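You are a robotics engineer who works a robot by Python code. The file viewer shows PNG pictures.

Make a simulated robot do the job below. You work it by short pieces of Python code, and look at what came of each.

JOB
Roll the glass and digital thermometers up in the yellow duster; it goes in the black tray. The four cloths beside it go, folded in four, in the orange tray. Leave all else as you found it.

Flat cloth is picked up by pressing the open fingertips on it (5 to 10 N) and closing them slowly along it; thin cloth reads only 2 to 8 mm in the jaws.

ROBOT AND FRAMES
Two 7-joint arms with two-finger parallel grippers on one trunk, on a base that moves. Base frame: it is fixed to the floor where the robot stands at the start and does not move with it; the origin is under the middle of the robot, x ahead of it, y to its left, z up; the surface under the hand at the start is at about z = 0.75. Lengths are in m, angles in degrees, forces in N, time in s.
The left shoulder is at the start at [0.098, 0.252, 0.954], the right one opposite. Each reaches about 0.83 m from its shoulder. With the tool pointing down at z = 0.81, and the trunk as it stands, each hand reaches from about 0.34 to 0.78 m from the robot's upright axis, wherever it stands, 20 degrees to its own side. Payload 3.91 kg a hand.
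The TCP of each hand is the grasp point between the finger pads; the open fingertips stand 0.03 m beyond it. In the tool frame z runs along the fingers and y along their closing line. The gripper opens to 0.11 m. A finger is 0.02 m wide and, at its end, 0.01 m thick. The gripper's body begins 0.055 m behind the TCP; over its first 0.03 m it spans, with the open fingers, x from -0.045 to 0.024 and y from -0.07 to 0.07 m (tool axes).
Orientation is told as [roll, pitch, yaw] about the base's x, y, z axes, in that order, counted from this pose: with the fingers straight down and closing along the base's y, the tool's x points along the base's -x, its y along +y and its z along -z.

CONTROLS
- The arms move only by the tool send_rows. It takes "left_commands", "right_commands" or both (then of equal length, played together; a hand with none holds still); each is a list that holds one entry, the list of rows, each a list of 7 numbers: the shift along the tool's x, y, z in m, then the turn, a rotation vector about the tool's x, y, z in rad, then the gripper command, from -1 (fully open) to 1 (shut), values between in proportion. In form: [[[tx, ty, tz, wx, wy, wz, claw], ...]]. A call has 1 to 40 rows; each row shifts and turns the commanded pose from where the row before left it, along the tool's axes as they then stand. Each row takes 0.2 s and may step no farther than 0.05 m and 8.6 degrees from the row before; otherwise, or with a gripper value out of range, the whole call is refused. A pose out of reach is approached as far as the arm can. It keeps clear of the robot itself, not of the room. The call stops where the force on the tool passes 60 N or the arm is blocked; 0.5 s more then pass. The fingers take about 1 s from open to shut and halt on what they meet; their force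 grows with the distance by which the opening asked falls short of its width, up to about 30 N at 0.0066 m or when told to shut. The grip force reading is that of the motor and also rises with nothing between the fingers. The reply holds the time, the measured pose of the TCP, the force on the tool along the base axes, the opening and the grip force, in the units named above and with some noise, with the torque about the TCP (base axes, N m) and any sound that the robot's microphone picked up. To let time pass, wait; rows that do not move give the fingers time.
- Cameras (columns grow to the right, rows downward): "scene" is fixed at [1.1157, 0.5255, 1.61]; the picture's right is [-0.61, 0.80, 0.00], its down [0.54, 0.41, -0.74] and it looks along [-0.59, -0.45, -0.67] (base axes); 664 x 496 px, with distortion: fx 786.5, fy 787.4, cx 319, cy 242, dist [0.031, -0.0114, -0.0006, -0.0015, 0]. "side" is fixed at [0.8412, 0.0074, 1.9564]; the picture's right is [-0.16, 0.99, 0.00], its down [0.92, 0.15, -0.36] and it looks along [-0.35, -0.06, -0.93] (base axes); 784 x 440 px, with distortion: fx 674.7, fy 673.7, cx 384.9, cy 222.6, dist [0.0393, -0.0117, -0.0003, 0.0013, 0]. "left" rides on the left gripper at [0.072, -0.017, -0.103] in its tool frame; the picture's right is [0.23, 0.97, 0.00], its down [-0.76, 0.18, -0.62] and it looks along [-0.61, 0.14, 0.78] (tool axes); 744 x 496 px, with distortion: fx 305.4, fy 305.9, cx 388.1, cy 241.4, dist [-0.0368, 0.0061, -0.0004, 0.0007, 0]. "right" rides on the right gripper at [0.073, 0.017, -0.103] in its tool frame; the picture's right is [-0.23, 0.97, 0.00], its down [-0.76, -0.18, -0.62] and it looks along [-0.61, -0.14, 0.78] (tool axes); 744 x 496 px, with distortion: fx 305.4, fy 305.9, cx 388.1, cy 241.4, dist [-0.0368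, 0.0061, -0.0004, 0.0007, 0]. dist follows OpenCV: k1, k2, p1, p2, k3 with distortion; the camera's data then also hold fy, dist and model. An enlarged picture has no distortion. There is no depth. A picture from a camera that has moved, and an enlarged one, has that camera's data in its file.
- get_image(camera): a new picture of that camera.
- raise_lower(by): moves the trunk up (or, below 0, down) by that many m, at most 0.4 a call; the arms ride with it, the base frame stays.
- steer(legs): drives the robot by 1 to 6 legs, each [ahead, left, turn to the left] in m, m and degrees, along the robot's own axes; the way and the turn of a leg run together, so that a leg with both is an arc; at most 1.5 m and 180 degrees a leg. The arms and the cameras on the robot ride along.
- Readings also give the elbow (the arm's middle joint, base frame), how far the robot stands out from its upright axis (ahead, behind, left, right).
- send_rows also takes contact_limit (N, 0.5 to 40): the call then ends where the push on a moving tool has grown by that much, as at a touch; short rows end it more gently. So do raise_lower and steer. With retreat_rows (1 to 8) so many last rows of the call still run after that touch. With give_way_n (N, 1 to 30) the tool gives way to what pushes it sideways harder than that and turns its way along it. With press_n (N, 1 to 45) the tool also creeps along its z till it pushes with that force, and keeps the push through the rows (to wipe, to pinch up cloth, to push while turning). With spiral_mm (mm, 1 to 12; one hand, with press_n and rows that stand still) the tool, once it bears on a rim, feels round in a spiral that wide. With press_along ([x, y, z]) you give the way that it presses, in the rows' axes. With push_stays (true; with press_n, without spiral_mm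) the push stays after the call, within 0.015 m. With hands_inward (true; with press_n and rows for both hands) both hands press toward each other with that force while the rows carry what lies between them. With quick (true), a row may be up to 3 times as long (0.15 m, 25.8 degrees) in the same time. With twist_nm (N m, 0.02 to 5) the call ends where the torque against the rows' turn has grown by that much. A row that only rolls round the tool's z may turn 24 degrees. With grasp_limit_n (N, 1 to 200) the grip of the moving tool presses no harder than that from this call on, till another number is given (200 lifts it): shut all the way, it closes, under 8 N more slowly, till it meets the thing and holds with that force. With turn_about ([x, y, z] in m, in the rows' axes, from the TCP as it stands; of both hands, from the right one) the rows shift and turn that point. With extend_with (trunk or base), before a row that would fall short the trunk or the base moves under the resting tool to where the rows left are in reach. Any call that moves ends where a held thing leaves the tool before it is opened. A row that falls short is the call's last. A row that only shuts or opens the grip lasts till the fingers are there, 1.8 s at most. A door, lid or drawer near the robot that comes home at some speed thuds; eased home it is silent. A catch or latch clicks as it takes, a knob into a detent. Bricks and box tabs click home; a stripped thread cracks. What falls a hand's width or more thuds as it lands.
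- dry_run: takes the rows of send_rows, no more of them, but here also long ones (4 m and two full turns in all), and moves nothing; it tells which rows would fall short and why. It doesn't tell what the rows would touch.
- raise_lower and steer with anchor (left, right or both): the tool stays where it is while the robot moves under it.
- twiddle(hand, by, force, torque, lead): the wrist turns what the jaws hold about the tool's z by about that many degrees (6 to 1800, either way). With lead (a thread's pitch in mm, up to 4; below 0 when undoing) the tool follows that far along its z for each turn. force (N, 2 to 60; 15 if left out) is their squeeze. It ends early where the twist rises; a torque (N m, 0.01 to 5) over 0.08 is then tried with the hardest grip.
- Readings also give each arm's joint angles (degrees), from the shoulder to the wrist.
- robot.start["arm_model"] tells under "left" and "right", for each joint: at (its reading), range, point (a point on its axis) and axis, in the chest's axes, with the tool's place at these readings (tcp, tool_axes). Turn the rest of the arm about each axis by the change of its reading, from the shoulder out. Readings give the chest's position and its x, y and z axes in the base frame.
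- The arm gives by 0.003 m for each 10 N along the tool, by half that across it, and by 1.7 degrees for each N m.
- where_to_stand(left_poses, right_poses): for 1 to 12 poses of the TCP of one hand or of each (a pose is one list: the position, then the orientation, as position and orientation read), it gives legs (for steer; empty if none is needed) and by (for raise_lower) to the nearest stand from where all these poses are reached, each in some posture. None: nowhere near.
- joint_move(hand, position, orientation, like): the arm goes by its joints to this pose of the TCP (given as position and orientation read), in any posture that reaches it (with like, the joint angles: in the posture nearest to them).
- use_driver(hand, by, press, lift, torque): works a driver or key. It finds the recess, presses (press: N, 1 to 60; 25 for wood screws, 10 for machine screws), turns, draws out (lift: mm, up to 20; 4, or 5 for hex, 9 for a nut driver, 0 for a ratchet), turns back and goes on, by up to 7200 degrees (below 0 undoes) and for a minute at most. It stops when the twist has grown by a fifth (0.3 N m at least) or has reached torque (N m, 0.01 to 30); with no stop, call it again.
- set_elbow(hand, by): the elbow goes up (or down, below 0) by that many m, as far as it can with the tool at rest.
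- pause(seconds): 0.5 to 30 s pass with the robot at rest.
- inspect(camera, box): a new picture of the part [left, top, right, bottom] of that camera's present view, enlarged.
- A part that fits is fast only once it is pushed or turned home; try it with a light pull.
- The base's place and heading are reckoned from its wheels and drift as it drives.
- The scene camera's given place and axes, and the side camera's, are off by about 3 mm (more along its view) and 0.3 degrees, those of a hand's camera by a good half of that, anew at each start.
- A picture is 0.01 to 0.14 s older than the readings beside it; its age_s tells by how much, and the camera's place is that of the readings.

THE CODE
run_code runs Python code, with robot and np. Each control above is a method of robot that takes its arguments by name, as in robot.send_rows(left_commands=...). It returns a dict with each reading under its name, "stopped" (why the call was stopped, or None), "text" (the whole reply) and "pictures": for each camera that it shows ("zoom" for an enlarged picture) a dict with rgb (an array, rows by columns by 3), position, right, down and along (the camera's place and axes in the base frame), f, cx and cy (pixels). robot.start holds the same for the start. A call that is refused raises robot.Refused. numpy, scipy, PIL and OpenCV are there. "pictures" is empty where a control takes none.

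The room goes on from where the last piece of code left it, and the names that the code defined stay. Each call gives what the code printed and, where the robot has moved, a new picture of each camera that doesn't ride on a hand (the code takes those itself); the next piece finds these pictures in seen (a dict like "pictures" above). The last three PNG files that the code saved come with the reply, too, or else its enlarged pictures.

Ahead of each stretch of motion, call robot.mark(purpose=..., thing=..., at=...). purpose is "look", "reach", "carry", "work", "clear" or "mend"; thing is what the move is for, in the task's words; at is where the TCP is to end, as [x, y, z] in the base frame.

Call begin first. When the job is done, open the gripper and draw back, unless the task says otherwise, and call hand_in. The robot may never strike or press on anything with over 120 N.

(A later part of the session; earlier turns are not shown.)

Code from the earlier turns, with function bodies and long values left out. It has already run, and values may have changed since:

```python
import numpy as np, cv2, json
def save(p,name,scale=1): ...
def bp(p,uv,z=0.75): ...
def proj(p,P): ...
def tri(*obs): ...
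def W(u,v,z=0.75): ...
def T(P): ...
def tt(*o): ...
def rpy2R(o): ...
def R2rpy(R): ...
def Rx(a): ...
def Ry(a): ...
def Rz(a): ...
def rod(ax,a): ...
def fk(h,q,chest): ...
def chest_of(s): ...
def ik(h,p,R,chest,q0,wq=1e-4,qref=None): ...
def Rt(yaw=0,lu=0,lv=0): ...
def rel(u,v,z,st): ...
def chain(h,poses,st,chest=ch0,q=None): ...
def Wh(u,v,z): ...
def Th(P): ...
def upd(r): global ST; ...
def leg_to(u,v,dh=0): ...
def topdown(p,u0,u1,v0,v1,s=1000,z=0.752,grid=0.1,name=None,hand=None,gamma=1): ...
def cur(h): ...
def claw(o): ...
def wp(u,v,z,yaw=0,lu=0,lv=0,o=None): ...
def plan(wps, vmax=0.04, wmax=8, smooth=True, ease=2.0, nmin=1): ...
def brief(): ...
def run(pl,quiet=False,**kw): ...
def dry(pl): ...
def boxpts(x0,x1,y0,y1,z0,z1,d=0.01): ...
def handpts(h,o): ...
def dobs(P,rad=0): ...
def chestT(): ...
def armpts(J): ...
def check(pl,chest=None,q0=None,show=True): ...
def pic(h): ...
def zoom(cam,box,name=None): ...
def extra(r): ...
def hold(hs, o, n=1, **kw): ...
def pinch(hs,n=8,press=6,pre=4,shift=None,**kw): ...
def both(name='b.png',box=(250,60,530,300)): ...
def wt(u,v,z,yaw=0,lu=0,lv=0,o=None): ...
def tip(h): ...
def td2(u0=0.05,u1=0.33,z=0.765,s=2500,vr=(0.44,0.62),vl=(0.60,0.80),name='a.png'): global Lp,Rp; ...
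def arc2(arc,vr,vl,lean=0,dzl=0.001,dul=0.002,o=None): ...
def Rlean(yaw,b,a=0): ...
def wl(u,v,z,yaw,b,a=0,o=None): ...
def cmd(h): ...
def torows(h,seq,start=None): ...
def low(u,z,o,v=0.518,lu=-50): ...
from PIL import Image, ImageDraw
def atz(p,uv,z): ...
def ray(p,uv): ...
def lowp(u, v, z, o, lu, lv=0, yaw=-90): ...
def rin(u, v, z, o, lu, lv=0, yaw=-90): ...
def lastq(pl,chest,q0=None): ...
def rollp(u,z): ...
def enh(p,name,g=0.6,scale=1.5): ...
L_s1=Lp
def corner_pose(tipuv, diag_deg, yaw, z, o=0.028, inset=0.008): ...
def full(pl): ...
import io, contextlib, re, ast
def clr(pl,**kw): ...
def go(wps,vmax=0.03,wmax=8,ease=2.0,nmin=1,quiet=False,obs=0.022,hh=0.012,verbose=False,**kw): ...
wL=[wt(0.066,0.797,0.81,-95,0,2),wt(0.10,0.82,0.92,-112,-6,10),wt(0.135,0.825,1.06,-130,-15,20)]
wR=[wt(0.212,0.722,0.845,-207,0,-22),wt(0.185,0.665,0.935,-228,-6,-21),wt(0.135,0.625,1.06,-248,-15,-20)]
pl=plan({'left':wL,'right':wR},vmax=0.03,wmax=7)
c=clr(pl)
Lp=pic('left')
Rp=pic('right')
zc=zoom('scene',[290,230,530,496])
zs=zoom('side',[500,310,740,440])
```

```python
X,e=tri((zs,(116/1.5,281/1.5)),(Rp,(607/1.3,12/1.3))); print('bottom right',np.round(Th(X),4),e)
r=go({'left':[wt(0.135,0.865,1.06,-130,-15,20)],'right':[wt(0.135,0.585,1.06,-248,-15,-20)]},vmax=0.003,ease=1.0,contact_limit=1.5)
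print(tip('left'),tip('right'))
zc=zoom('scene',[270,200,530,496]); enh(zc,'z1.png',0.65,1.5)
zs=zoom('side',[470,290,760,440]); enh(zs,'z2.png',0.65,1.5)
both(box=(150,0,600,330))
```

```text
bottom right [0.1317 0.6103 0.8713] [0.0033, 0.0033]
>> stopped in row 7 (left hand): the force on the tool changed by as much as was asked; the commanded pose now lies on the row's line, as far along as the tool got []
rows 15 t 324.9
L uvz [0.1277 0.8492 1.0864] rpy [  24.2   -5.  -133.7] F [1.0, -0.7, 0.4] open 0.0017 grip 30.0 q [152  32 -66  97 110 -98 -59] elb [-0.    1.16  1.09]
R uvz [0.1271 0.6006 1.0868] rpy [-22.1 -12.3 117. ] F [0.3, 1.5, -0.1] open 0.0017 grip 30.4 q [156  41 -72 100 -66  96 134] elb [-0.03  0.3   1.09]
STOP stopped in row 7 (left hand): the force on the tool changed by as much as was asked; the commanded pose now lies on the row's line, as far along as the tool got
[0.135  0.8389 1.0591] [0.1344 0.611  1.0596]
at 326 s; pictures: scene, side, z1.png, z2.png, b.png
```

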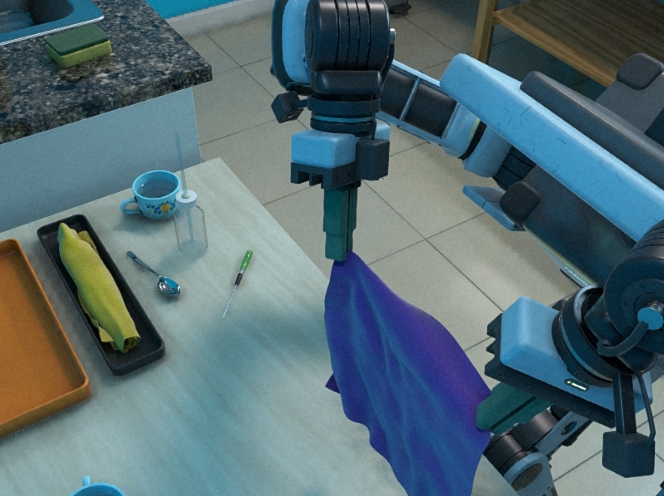

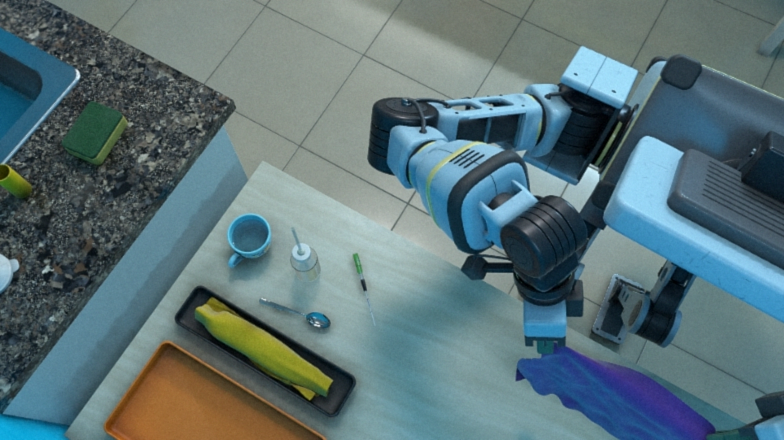

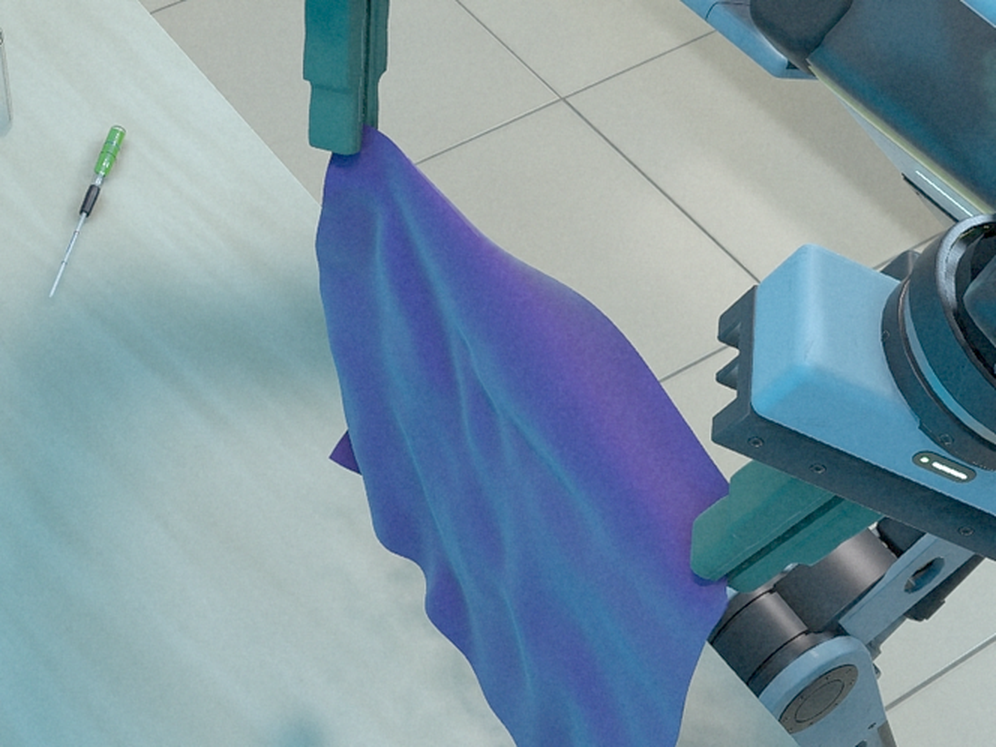

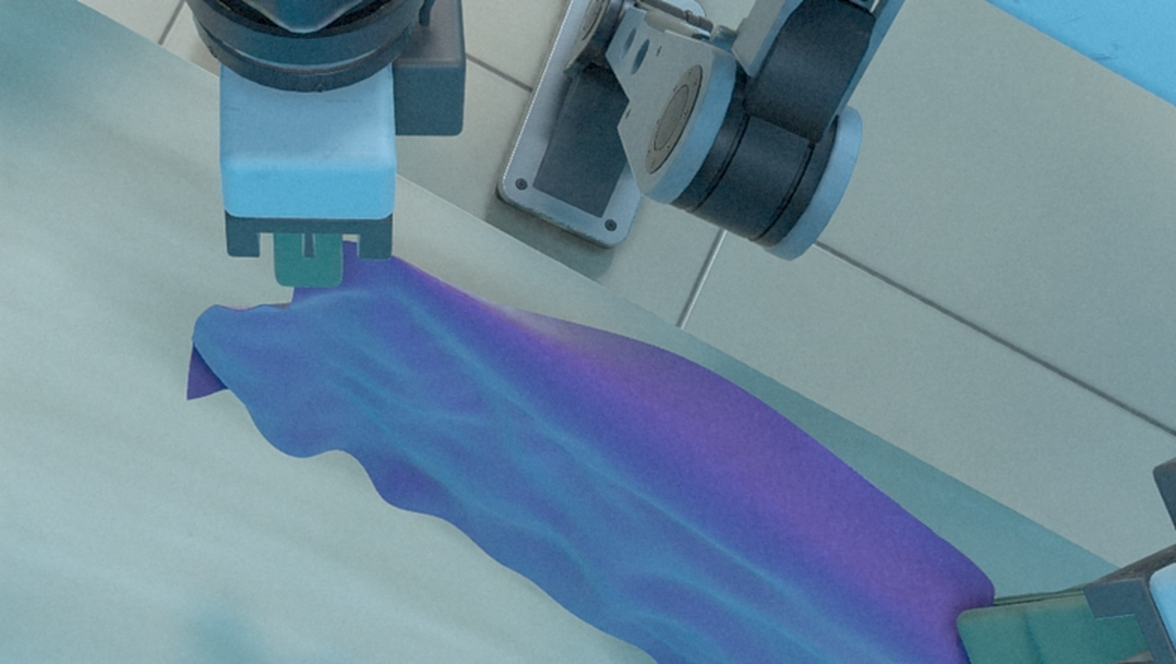

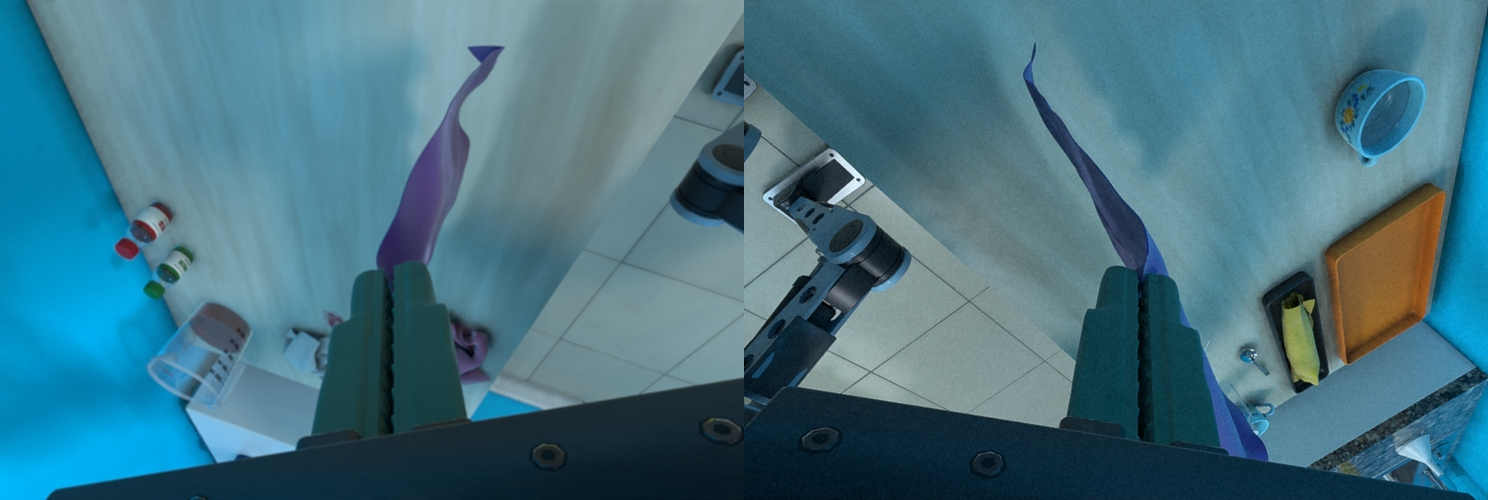

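```python
def pair(u,z,lu,lv,yl,yr,vc=0.725,hw=0.1125,dzr=-0.001):
    return wt(u,vc+hw,z,yl,lu,lv), wt(u,vc-hw,z+dzr,yr,lu,-lv)
ps=[pair(0.075,1.02,-10,18,-132,-252),pair(0.065,0.965,-7,15,-134,-256),pair(0.15,0.905,-6,10,-136,-262),pair(0.275,0.845,-8,6,-137,-266)]
robot.mark(purpose='work',thing='purple cloth',at=list(map(float,Wh(0.27,0.84,0.875))))
r=go({'left':[p[0] for p in ps],'right':[p[1] for p in ps]},vmax=0.022,wmax=7,verbose=True)
Lp=pic('left'); Rp=pic('right')
enh(Lp,'l.png',0.7,1.3); enh(Rp,'r.png',0.7,1.3)
```

```text
left hand {} arm {} zmin 0.843 ikerr 0.0000 qmin [136.  21. -84.  77.  92. -98. -82.] qmax [152.  36. -66. 116. 114. -91. -49.]
right hand {} arm {} zmin 0.842 ikerr 0.0000 qmin [140.  29. -91.  81. -83.  87. 135.] qmax [157.  46. -72. 119. -61.  96. 155.]
hand-hand 0.140

>> None ["left hand out of reach, approached as far as the arm can: row 3 (row 3: the arm would meet the robot's body; short by 0.011 m and 1.0 degrees)"]
rows 19 t 326.7
L uvz [0.0934 0.8485 1.0721] rpy [  22.4   -5.3 -134.2] F [1.3, -0.1, 0.2] open 0.0017 grip 30.0 q [151  34 -65 104 112 -98 -54] elb [-0.    1.16  1.08]
R uvz [0.0836 0.6026 1.065 ] rpy [-17.9 -12.8 113.5] F [-0.1, 0.4, 0.1] open 0.0017 grip 29.9 q [156  44 -72 109 -62  96 144] elb [-0.04  0.29  1.09]
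at 327 s; pictures: scene, side, l.png, r.png
```

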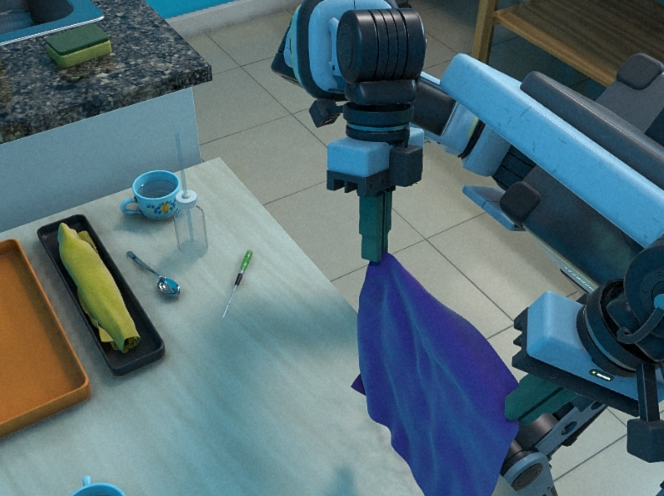

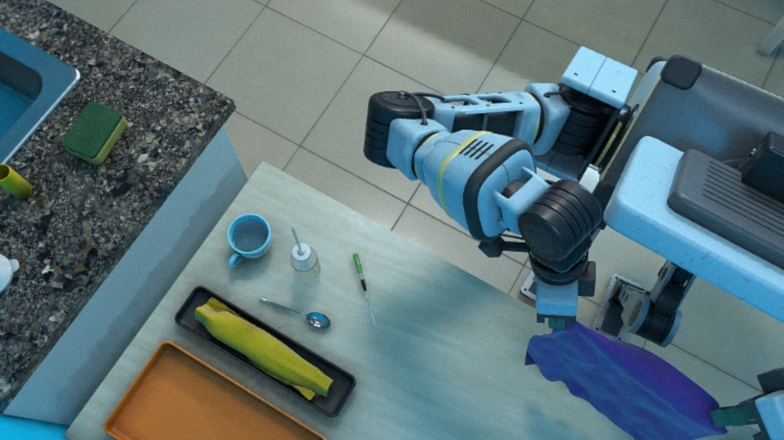

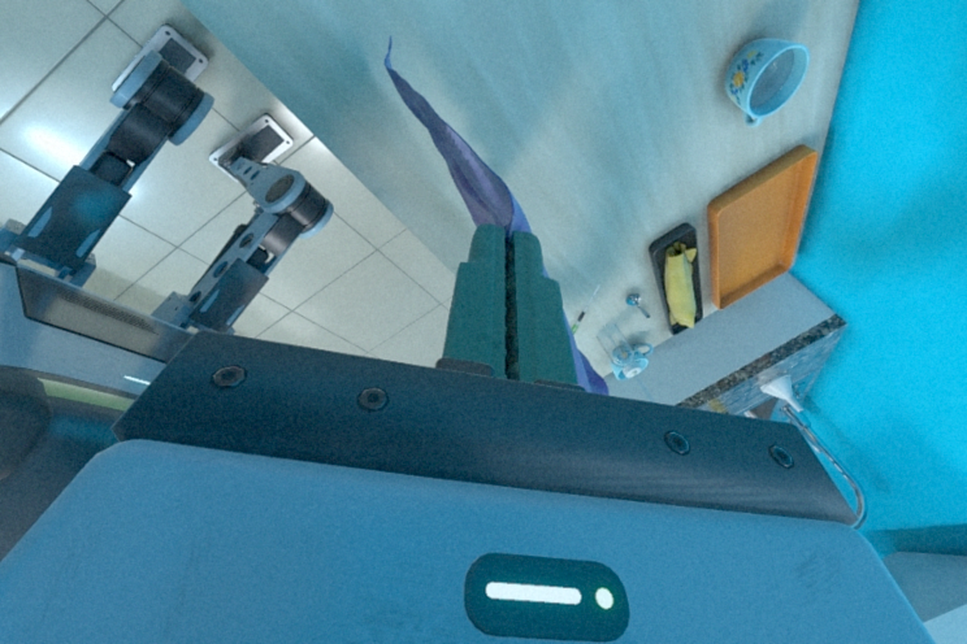

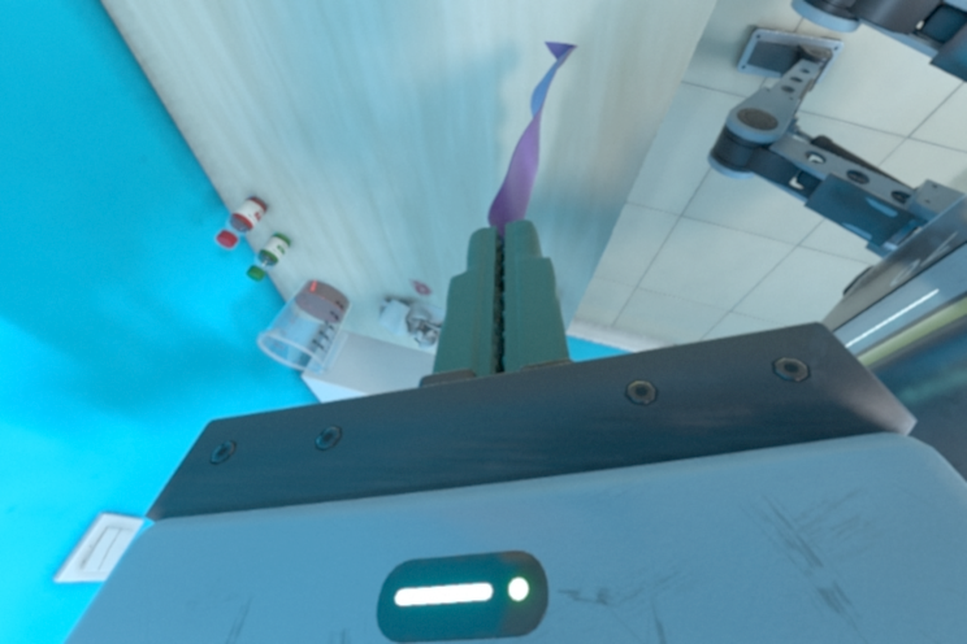

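```python
def dry_ok(pl,show=False):
    b=io.StringIO()
    with contextlib.redirect_stdout(b): dry(pl)
    t=b.getvalue()
    ok=('every row is in reach' in t) and ('short' not in t)
    if show or not ok: print(t)
    return ok
def go(wps,vmax=0.03,wmax=8,ease=2.0,nmin=1,quiet=False,obs=0.022,hh=0.012,verbose=False,test=False,**kw):
    pl=plan(wps,vmax=vmax,wmax=wmax,ease=ease,nmin=nmin)
    c=clr(pl)
    if verbose or test: print(c['text'])
    ok=dry_ok(pl,show=test)
    if test: return pl
    if c['obs']<obs or c['hh']<hh or c['ik']>0.004 or c['z']<0.750 or not ok:
        print(c['text']); raise RuntimeError('not run: clearance/IK')
    r=run(pl,quiet=quiet,**kw)
    if r['stopped']: print('STOP',r['stopped'])
    return r
ps=[pair(0.088,1.01,-5,19,-132,-252),pair(0.082,0.965,-2,16,-134,-256),pair(0.16,0.905,-4,10,-136,-262),pair(0.28,0.845,-8,6,-137,-266)]
r=go({'left':[p[0] for p in ps],'right':[p[1] for p in ps]},vmax=0.022,wmax=7)
Lp=pic('left'); Rp=pic('right')
enh(Lp,'l.png',0.7,1.3); enh(Rp,'r.png',0.7,1.3)
```

```text
rows 17 t 333.4
L uvz [0.2755 0.8392 0.8734] rpy [   9.5    1.6 -137.3] F [0.8, 0.5, 0.2] open 0.0017 grip 29.9 q [136  20 -83  75  91 -92 -83] elb [0.05 1.09 1.  ]
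R uvz [0.2754 0.6096 0.8736] rpy [-8.4 -5.4 95.1] F [-0.2, 0.4, 0.3] open 0.0017 grip 30.0 q [140  28 -90  80 -84  88 138] elb [0.04 0.37 1.02]
at 333 s; pictures: scene, side, l.png, r.png
```

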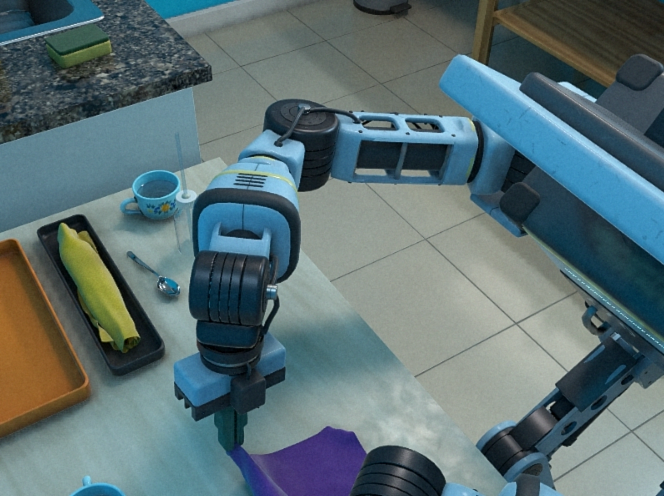

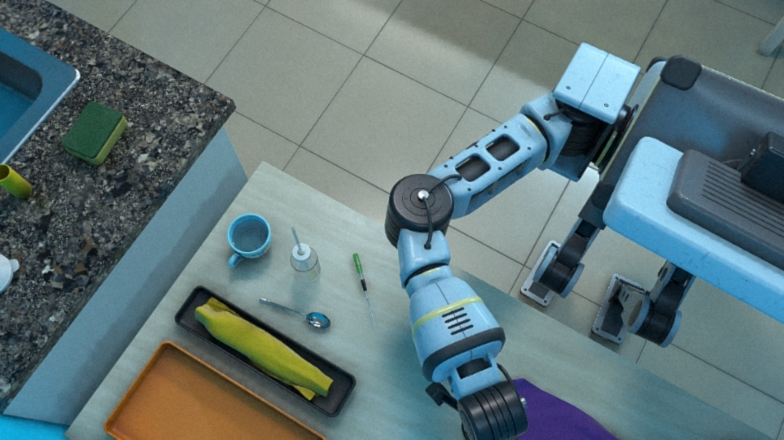

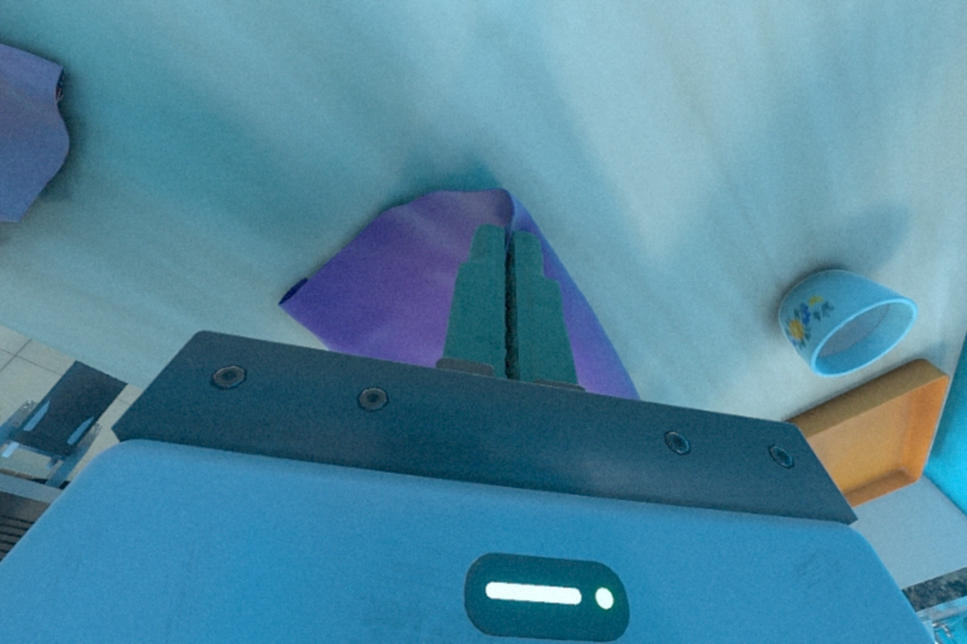

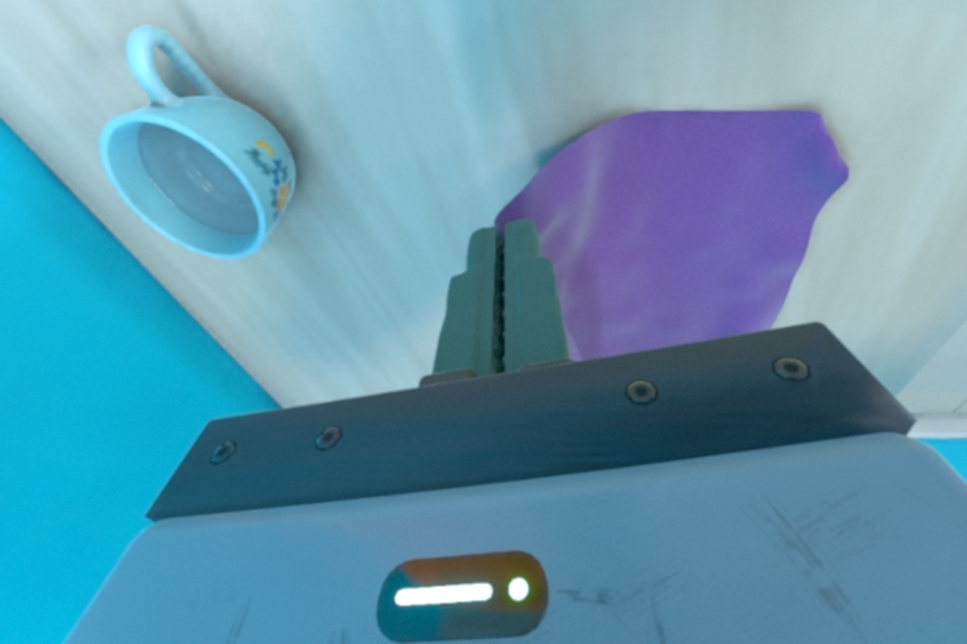

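```python
def mosaic(ps,u0,u1,v0,v1,s=2500,z=0.757,name='a.png',g=0.7,grid=0.02):
    ims=[]
    for i,p in enumerate(ps):
        topdown(p,u0,u1,v0,v1,s=s,z=z if p.get('_hand',True) else z+0.0045,grid=grid,name='_t.png',gamma=g)
        ims.append(Image.open('_t.png').copy())
    w=sum(i.width for i in ims); im=Image.new('RGB',(w,ims[0].height)); x=0
    for i in ims: im.paste(i,(x,0)); x+=i.width
    import os; os.remove('_t.png')
    im.save(name)
mosaic([Rp,Lp],0.06,0.34,0.56,0.88,s=2200)
zr=zoom('right',[560,50,700,190]); enh(zr,'z1.png',0.65,1.0)
zl=zoom('left',[190,150,330,290]); enh(zl,'z2.png',0.65,1.0)
```

```text
at 333 s; pictures: a.png, z1.png, z2.png
```

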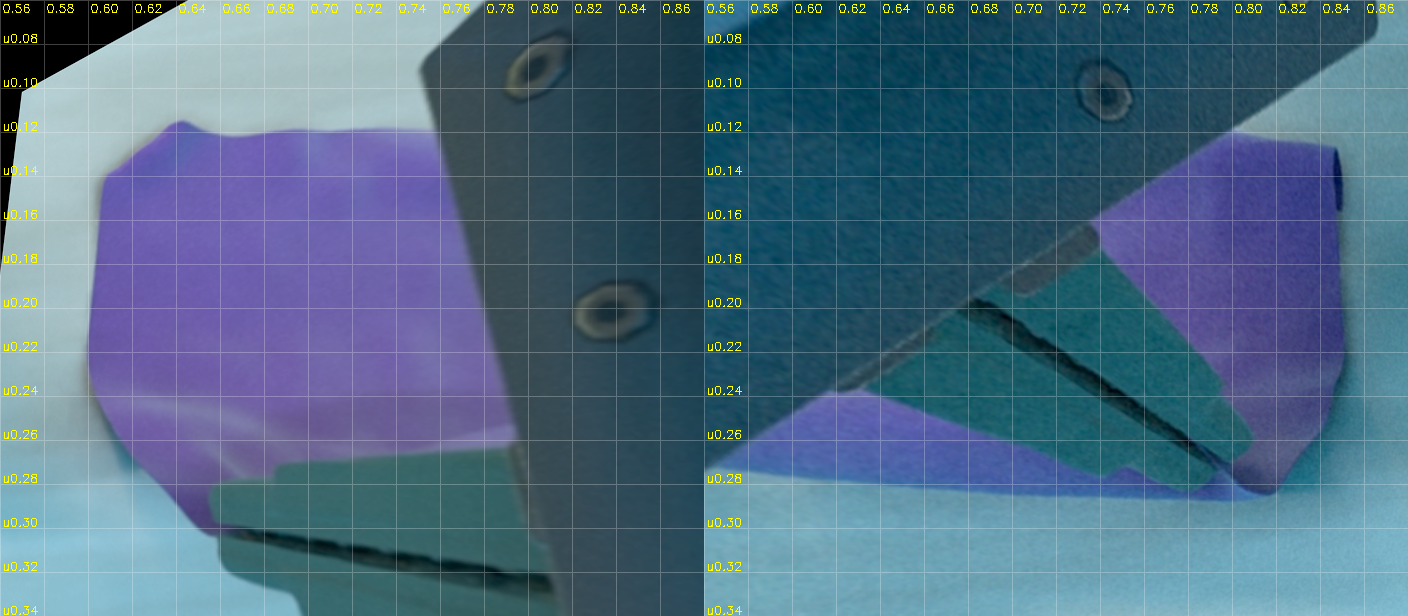

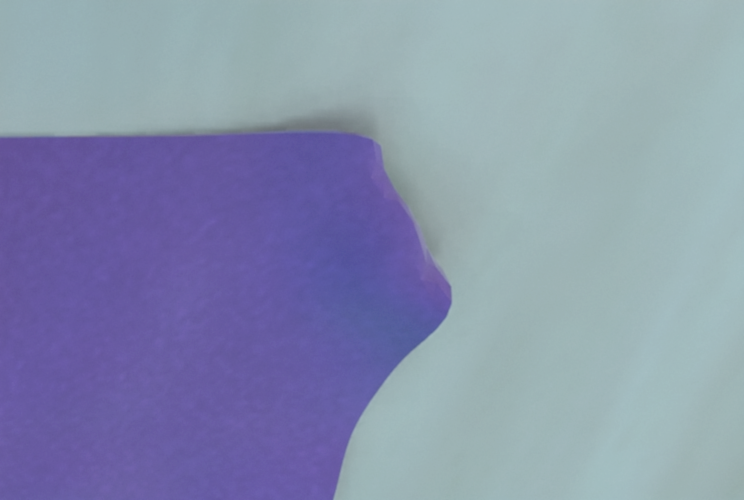

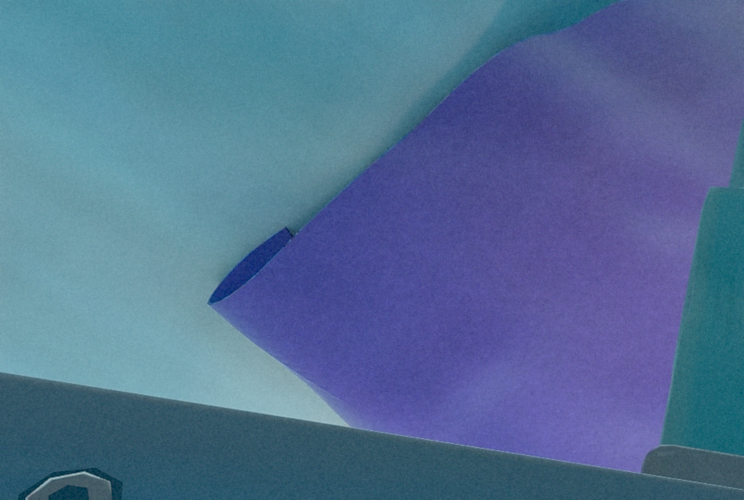

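```python
def rawdry(wps):
    pl=plan(wps,vmax=0.045,wmax=8.4,ease=1.0)
    b=io.StringIO()
    with contextlib.redirect_stdout(b): dry(pl)
    return b.getvalue()[:420]
for lu,lv in [(0,20),(15,25),(25,35),(30,45)]:
    ps=[pair(0.15,0.99,lu*0.3,lv*0.7,-137,-262),pair(-0.03,1.0,lu,lv,-137,-258),pair(-0.03,0.935,lu,lv,-137,-258)]
    print(lu,lv,rawdry({'left':[p[0] for p in ps],'right':[p[1] for p in ps]}))
Rp=pic('right'); enh(L_s1,'l.png',0.7,1.0)
```

```text
0 20 dry 13 left hand would fall short: row 8, 9, 10, 11 (row 8: the arm would meet the robot's body; short by 0.006 m and 0.0 degrees; the last pose is in reach with the trunk moved by 0.05 m; with extend_with the robot looks for a place from which the rows are in reach)
right hand would fall short: row 10 (row 10: the arm would meet the robot's body; short by 0.021 m and 1.0 degrees; another posture of the arm reaches t
15 25 dry 13 every row is in reach

25 35 dry 13 every row is in reach

30 45 dry 13 every row is in reach
at 333 s; pictures: scene, side, l.png
```

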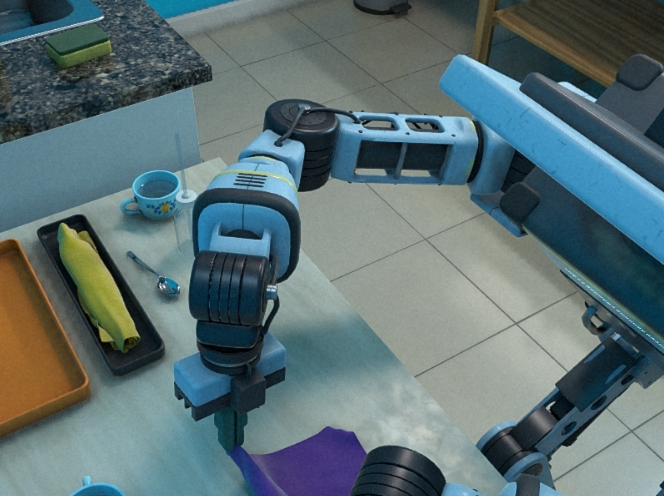

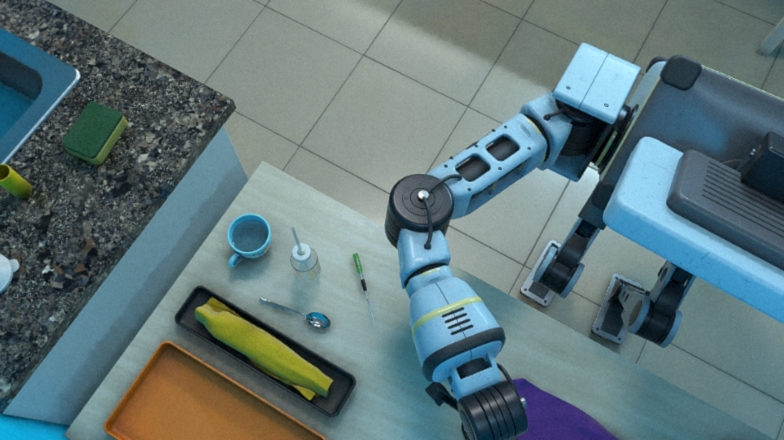

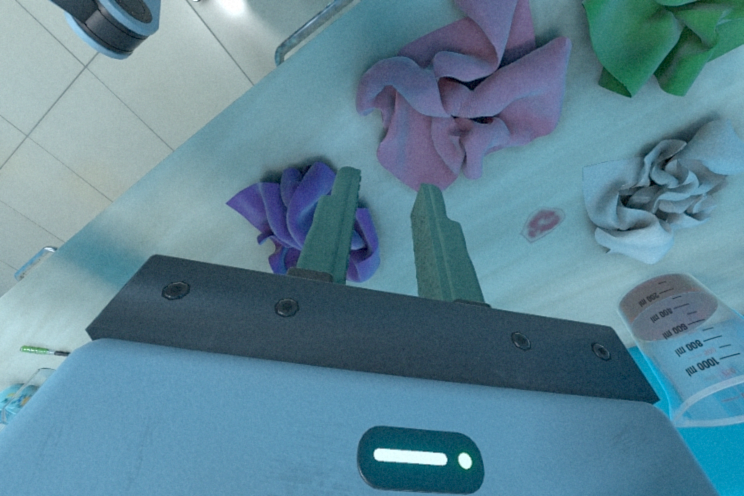

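```python
robot.mark(purpose='mend',thing='purple cloth',at=list(map(float,Wh(-0.02,0.85,0.96))))
ps=[pair(0.215,0.93,-3,12,-137,-264),pair(0.125,1.005,6,20,-137,-262),pair(0.01,1.012,16,28,-137,-259),pair(-0.032,0.98,18,28,-137,-258),pair(-0.03,0.93,18,28,-137,-258)]
r=go({'left':[p[0] for p in ps],'right':[p[1] for p in ps]},vmax=0.028,wmax=7)
Lp=pic('left'); Rp=pic('right')
enh(Lp,'l.png',0.7,1.3); enh(Rp,'r.png',0.7,1.3)
```

```text
rows 18 t 337.4
L uvz [-0.0233  0.8525  0.9543] rpy [   8.1  -32.1 -134.9] F [0.4, 0.2, 1.5] open 0.0017 grip 30.0 q [133  46 -63 127 130 -83 -44] elb [-0.02  1.22  0.99]
R uvz [-0.0218  0.5991  0.9546] rpy [ 14.1 -30.3  93.4] F [-0.2, 0.5, 0.0] open 0.0017 grip 29.8 q [141  57 -72 129 -44  82 161] elb [-0.06  0.23  1.01]
at 338 s; pictures: scene, side, l.png, r.png
```

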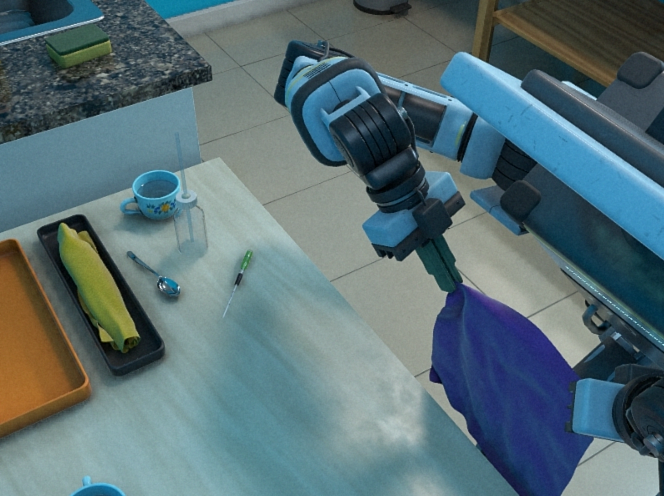

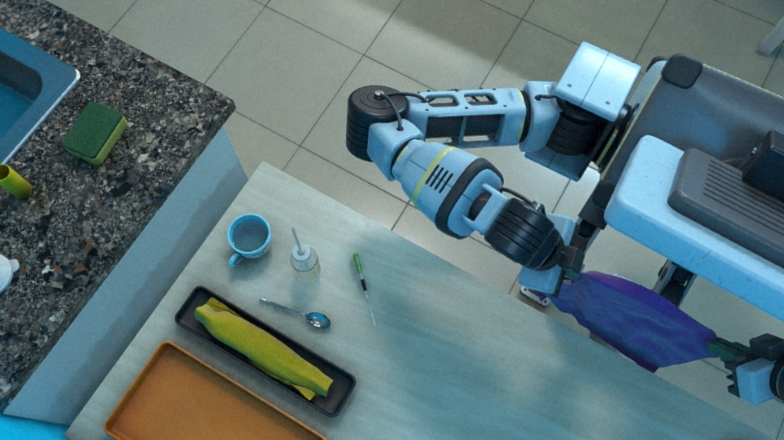

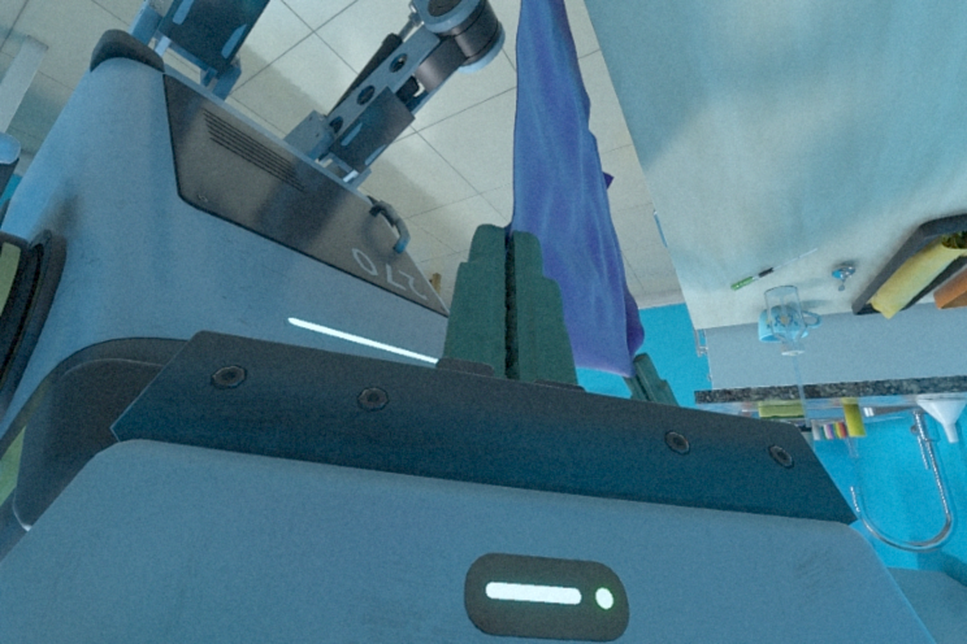

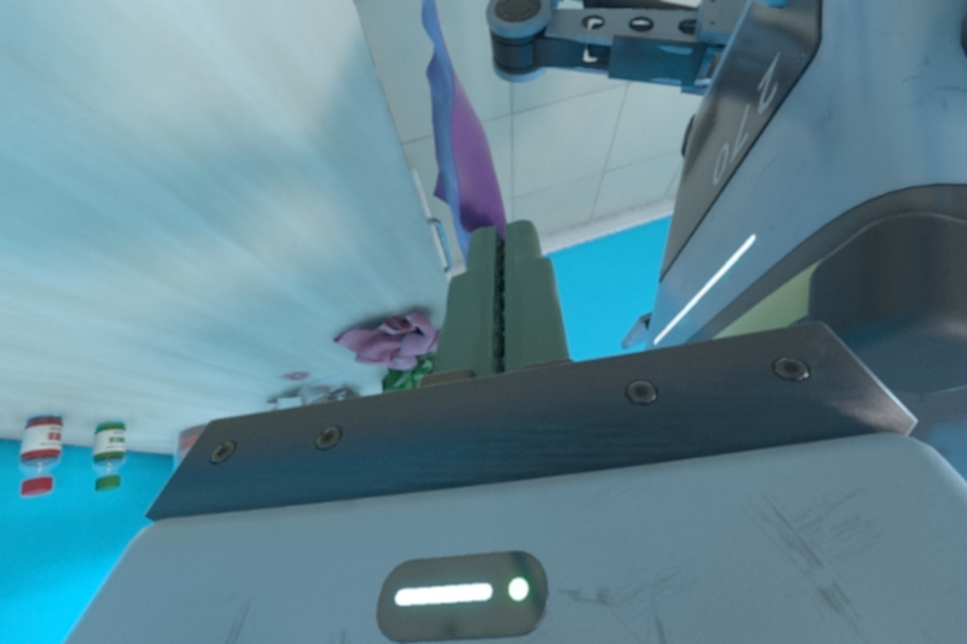

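```python
robot.mark(purpose='work',thing='purple cloth',at=list(map(float,Wh(0.25,0.84,0.875))))
ps=[pair(0.05,0.908,13,22,-137,-260),pair(0.14,0.878,5,14,-137,-263),pair(0.26,0.845,-5,6,-137,-266)]
r=go({'left':[p[0] for p in ps],'right':[p[1] for p in ps]},vmax=0.02,wmax=7)
Lp=pic('left'); Rp=pic('right')
mosaic([Rp,Lp],0.04,0.32,0.56,0.88,s=2200)
```

```text
rows 17 t 343.1
L uvz [0.2586 0.8405 0.8748] rpy [   7.6   -0.3 -137.5] F [0.9, 0.4, 0.2] open 0.0017 grip 29.8 q [135  21 -81  77  93 -94 -81] elb [0.05 1.09 1.  ]
R uvz [0.2572 0.61   0.8738] rpy [-5.5 -5.6 94.8] F [-0.3, 0.6, 0.1] open 0.0017 grip 29.9 q [139  29 -89  82 -82  90 139] elb [0.04 0.36 1.01]
at 343 s; pictures: scene, side, a.png
```

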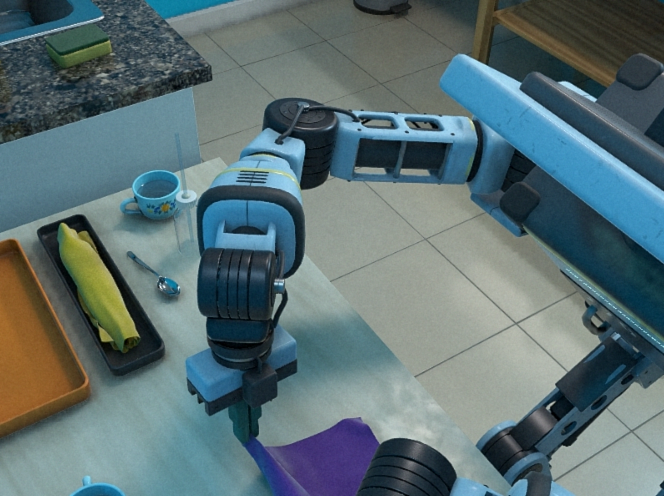

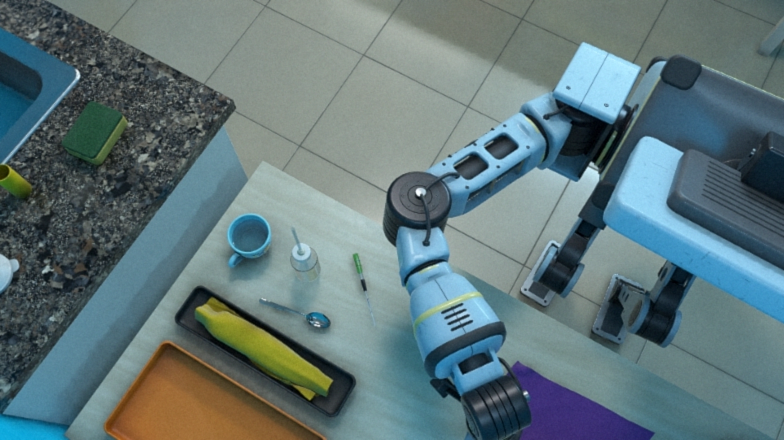

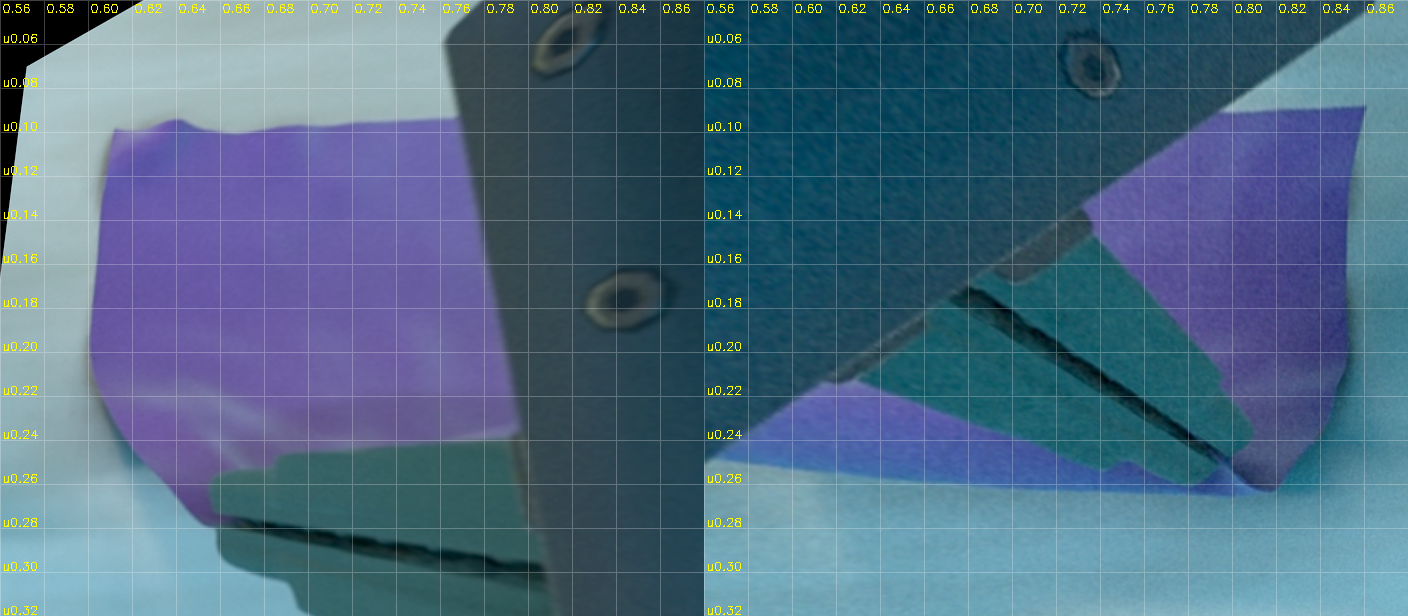

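```python
wL=[wt(0.222,0.837,0.838,-137,-2,3),wt(0.168,0.836,0.82,-137,0,0),wt(0.125,0.836,0.797,-137,0,0),wt(0.108,0.836,0.787,-137,0,0)]
wR=[wt(0.226,0.613,0.837,-266,-2,-3),wt(0.178,0.613,0.819,-266,0,0),wt(0.139,0.613,0.796,-266,0,0),wt(0.123,0.613,0.786,-266,0,0)]
r=go({'left':wL,'right':wR},vmax=0.018,wmax=7)
Lp=pic('left'); Rp=pic('right')
both(box=(200,20,560,300))
Sp=pic('side')
zs=zoom('side',[480,330,700,440]); enh(zs,'z2.png',0.65,1.3)
mosaic([Rp,Lp],0.04,0.26,0.56,0.88,s=2200)
```

```text
rows 12 t 346.0
L uvz [0.1079 0.8355 0.8165] rpy [   0.2   -0.4 -136.8] F [0.7, 0.3, 0.1] open 0.0017 grip 29.5 q [132  29 -86 111  95 -94 -54] elb [0.04 1.14 0.98]
R uvz [0.1239 0.6134 0.8158] rpy [-0.2  0.2 93.9] F [-0.2, 0.2, 0.1] open 0.0017 grip 29.5 q [138  37 -94 112 -82  89 162] elb [0.02 0.32 1.01]
at 346 s; pictures: scene, side, b.png, z2.png, a.png
```

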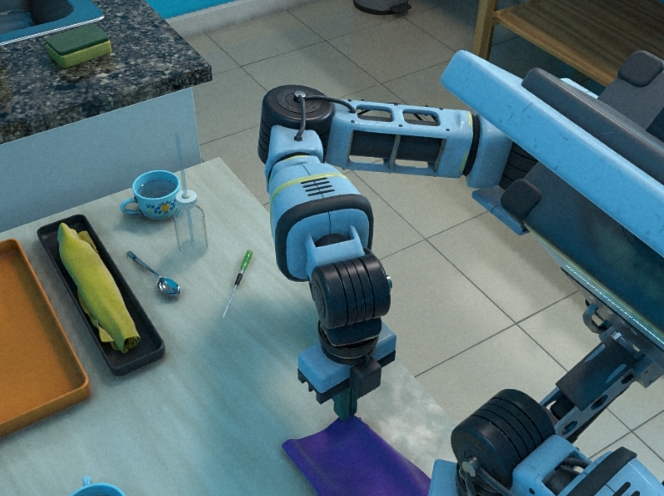

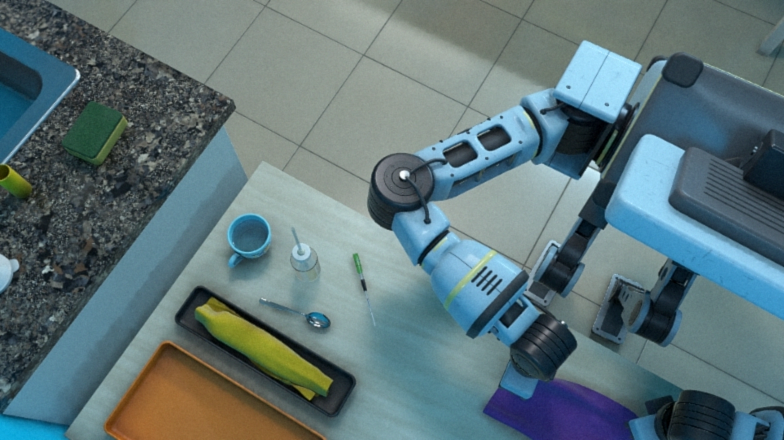

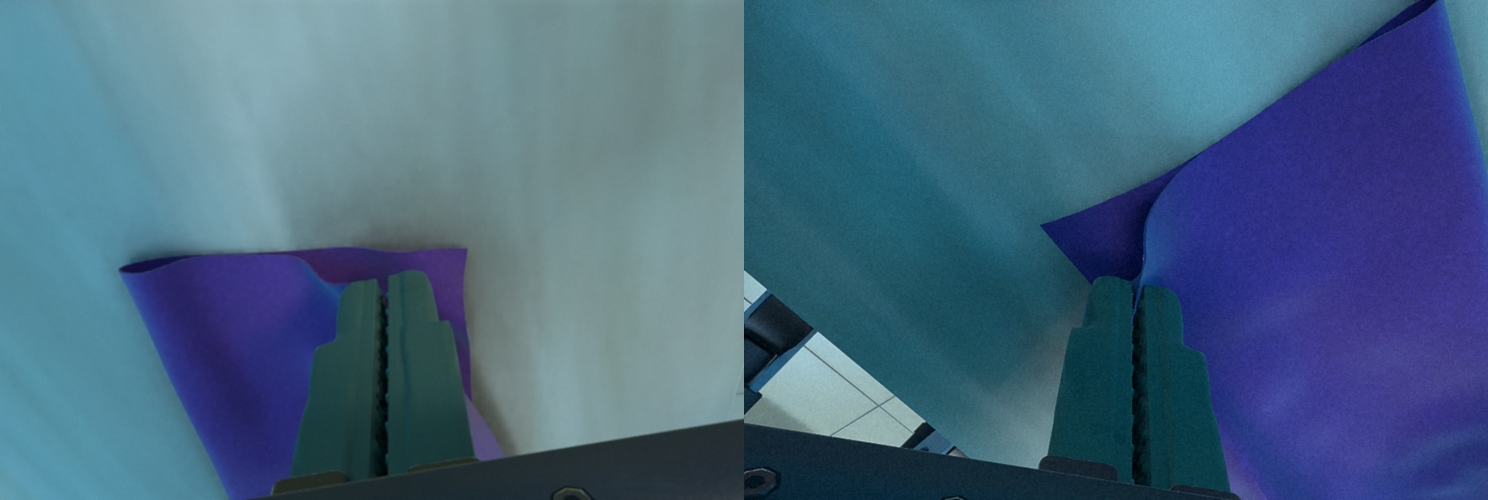

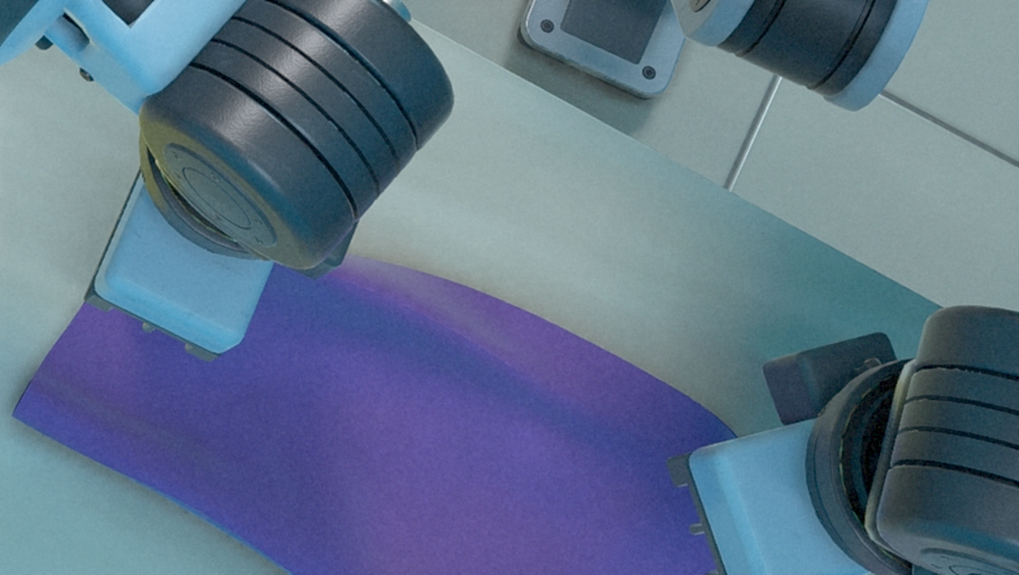

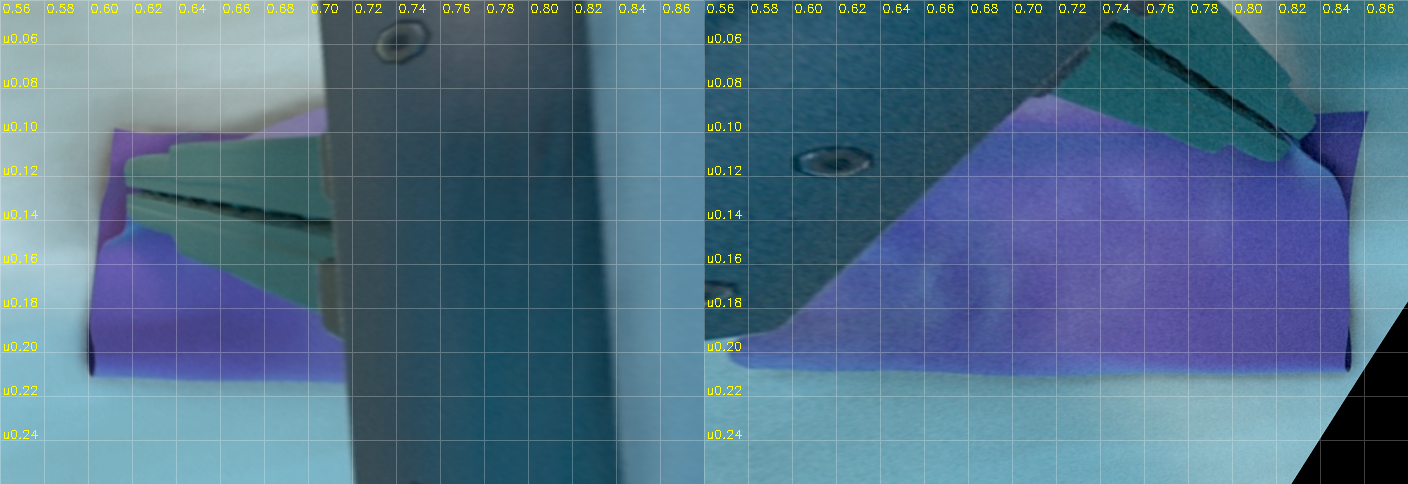

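```python
r=go({'left':[wt(0.110,0.836,0.774,-137),wt(0.1165,0.835,0.7595,-137)],'right':[wt(0.126,0.613,0.773,-266),wt(0.1325,0.613,0.7585,-266)]},vmax=0.008,quiet=True)
robot.mark(purpose='clear',thing='purple cloth',at=list(map(float,Wh(0.105,0.84,0.83))))
r=go({'left':[wt(0.1085,0.8425,0.7590,-137,0,0,0.026)],'right':[wt(0.1215,0.612,0.7580,-266,0,0,0.026)]},vmax=0.002,ease=1.0,nmin=6,press_n=2)
both(box=(230,60,530,300))
```

```text
rows 7 t 349.9
L uvz [0.1088 0.8418 0.7873] rpy [   0.     0.1 -137.2] F [1.2, -0.2, 3.1] open 0.0244 grip 0.1 q [129  30 -88 112  92 -92 -55] elb [0.04 1.14 0.96]
R uvz [0.1213 0.6109 0.7861] rpy [-0.  -0.2 93.9] F [-0.6, 0.4, 2.5] open 0.0263 grip 0.1 q [135  38 -95 114 -85  87 162] elb [0.02 0.32 0.99]
at 350 s; pictures: scene, side, b.png
```

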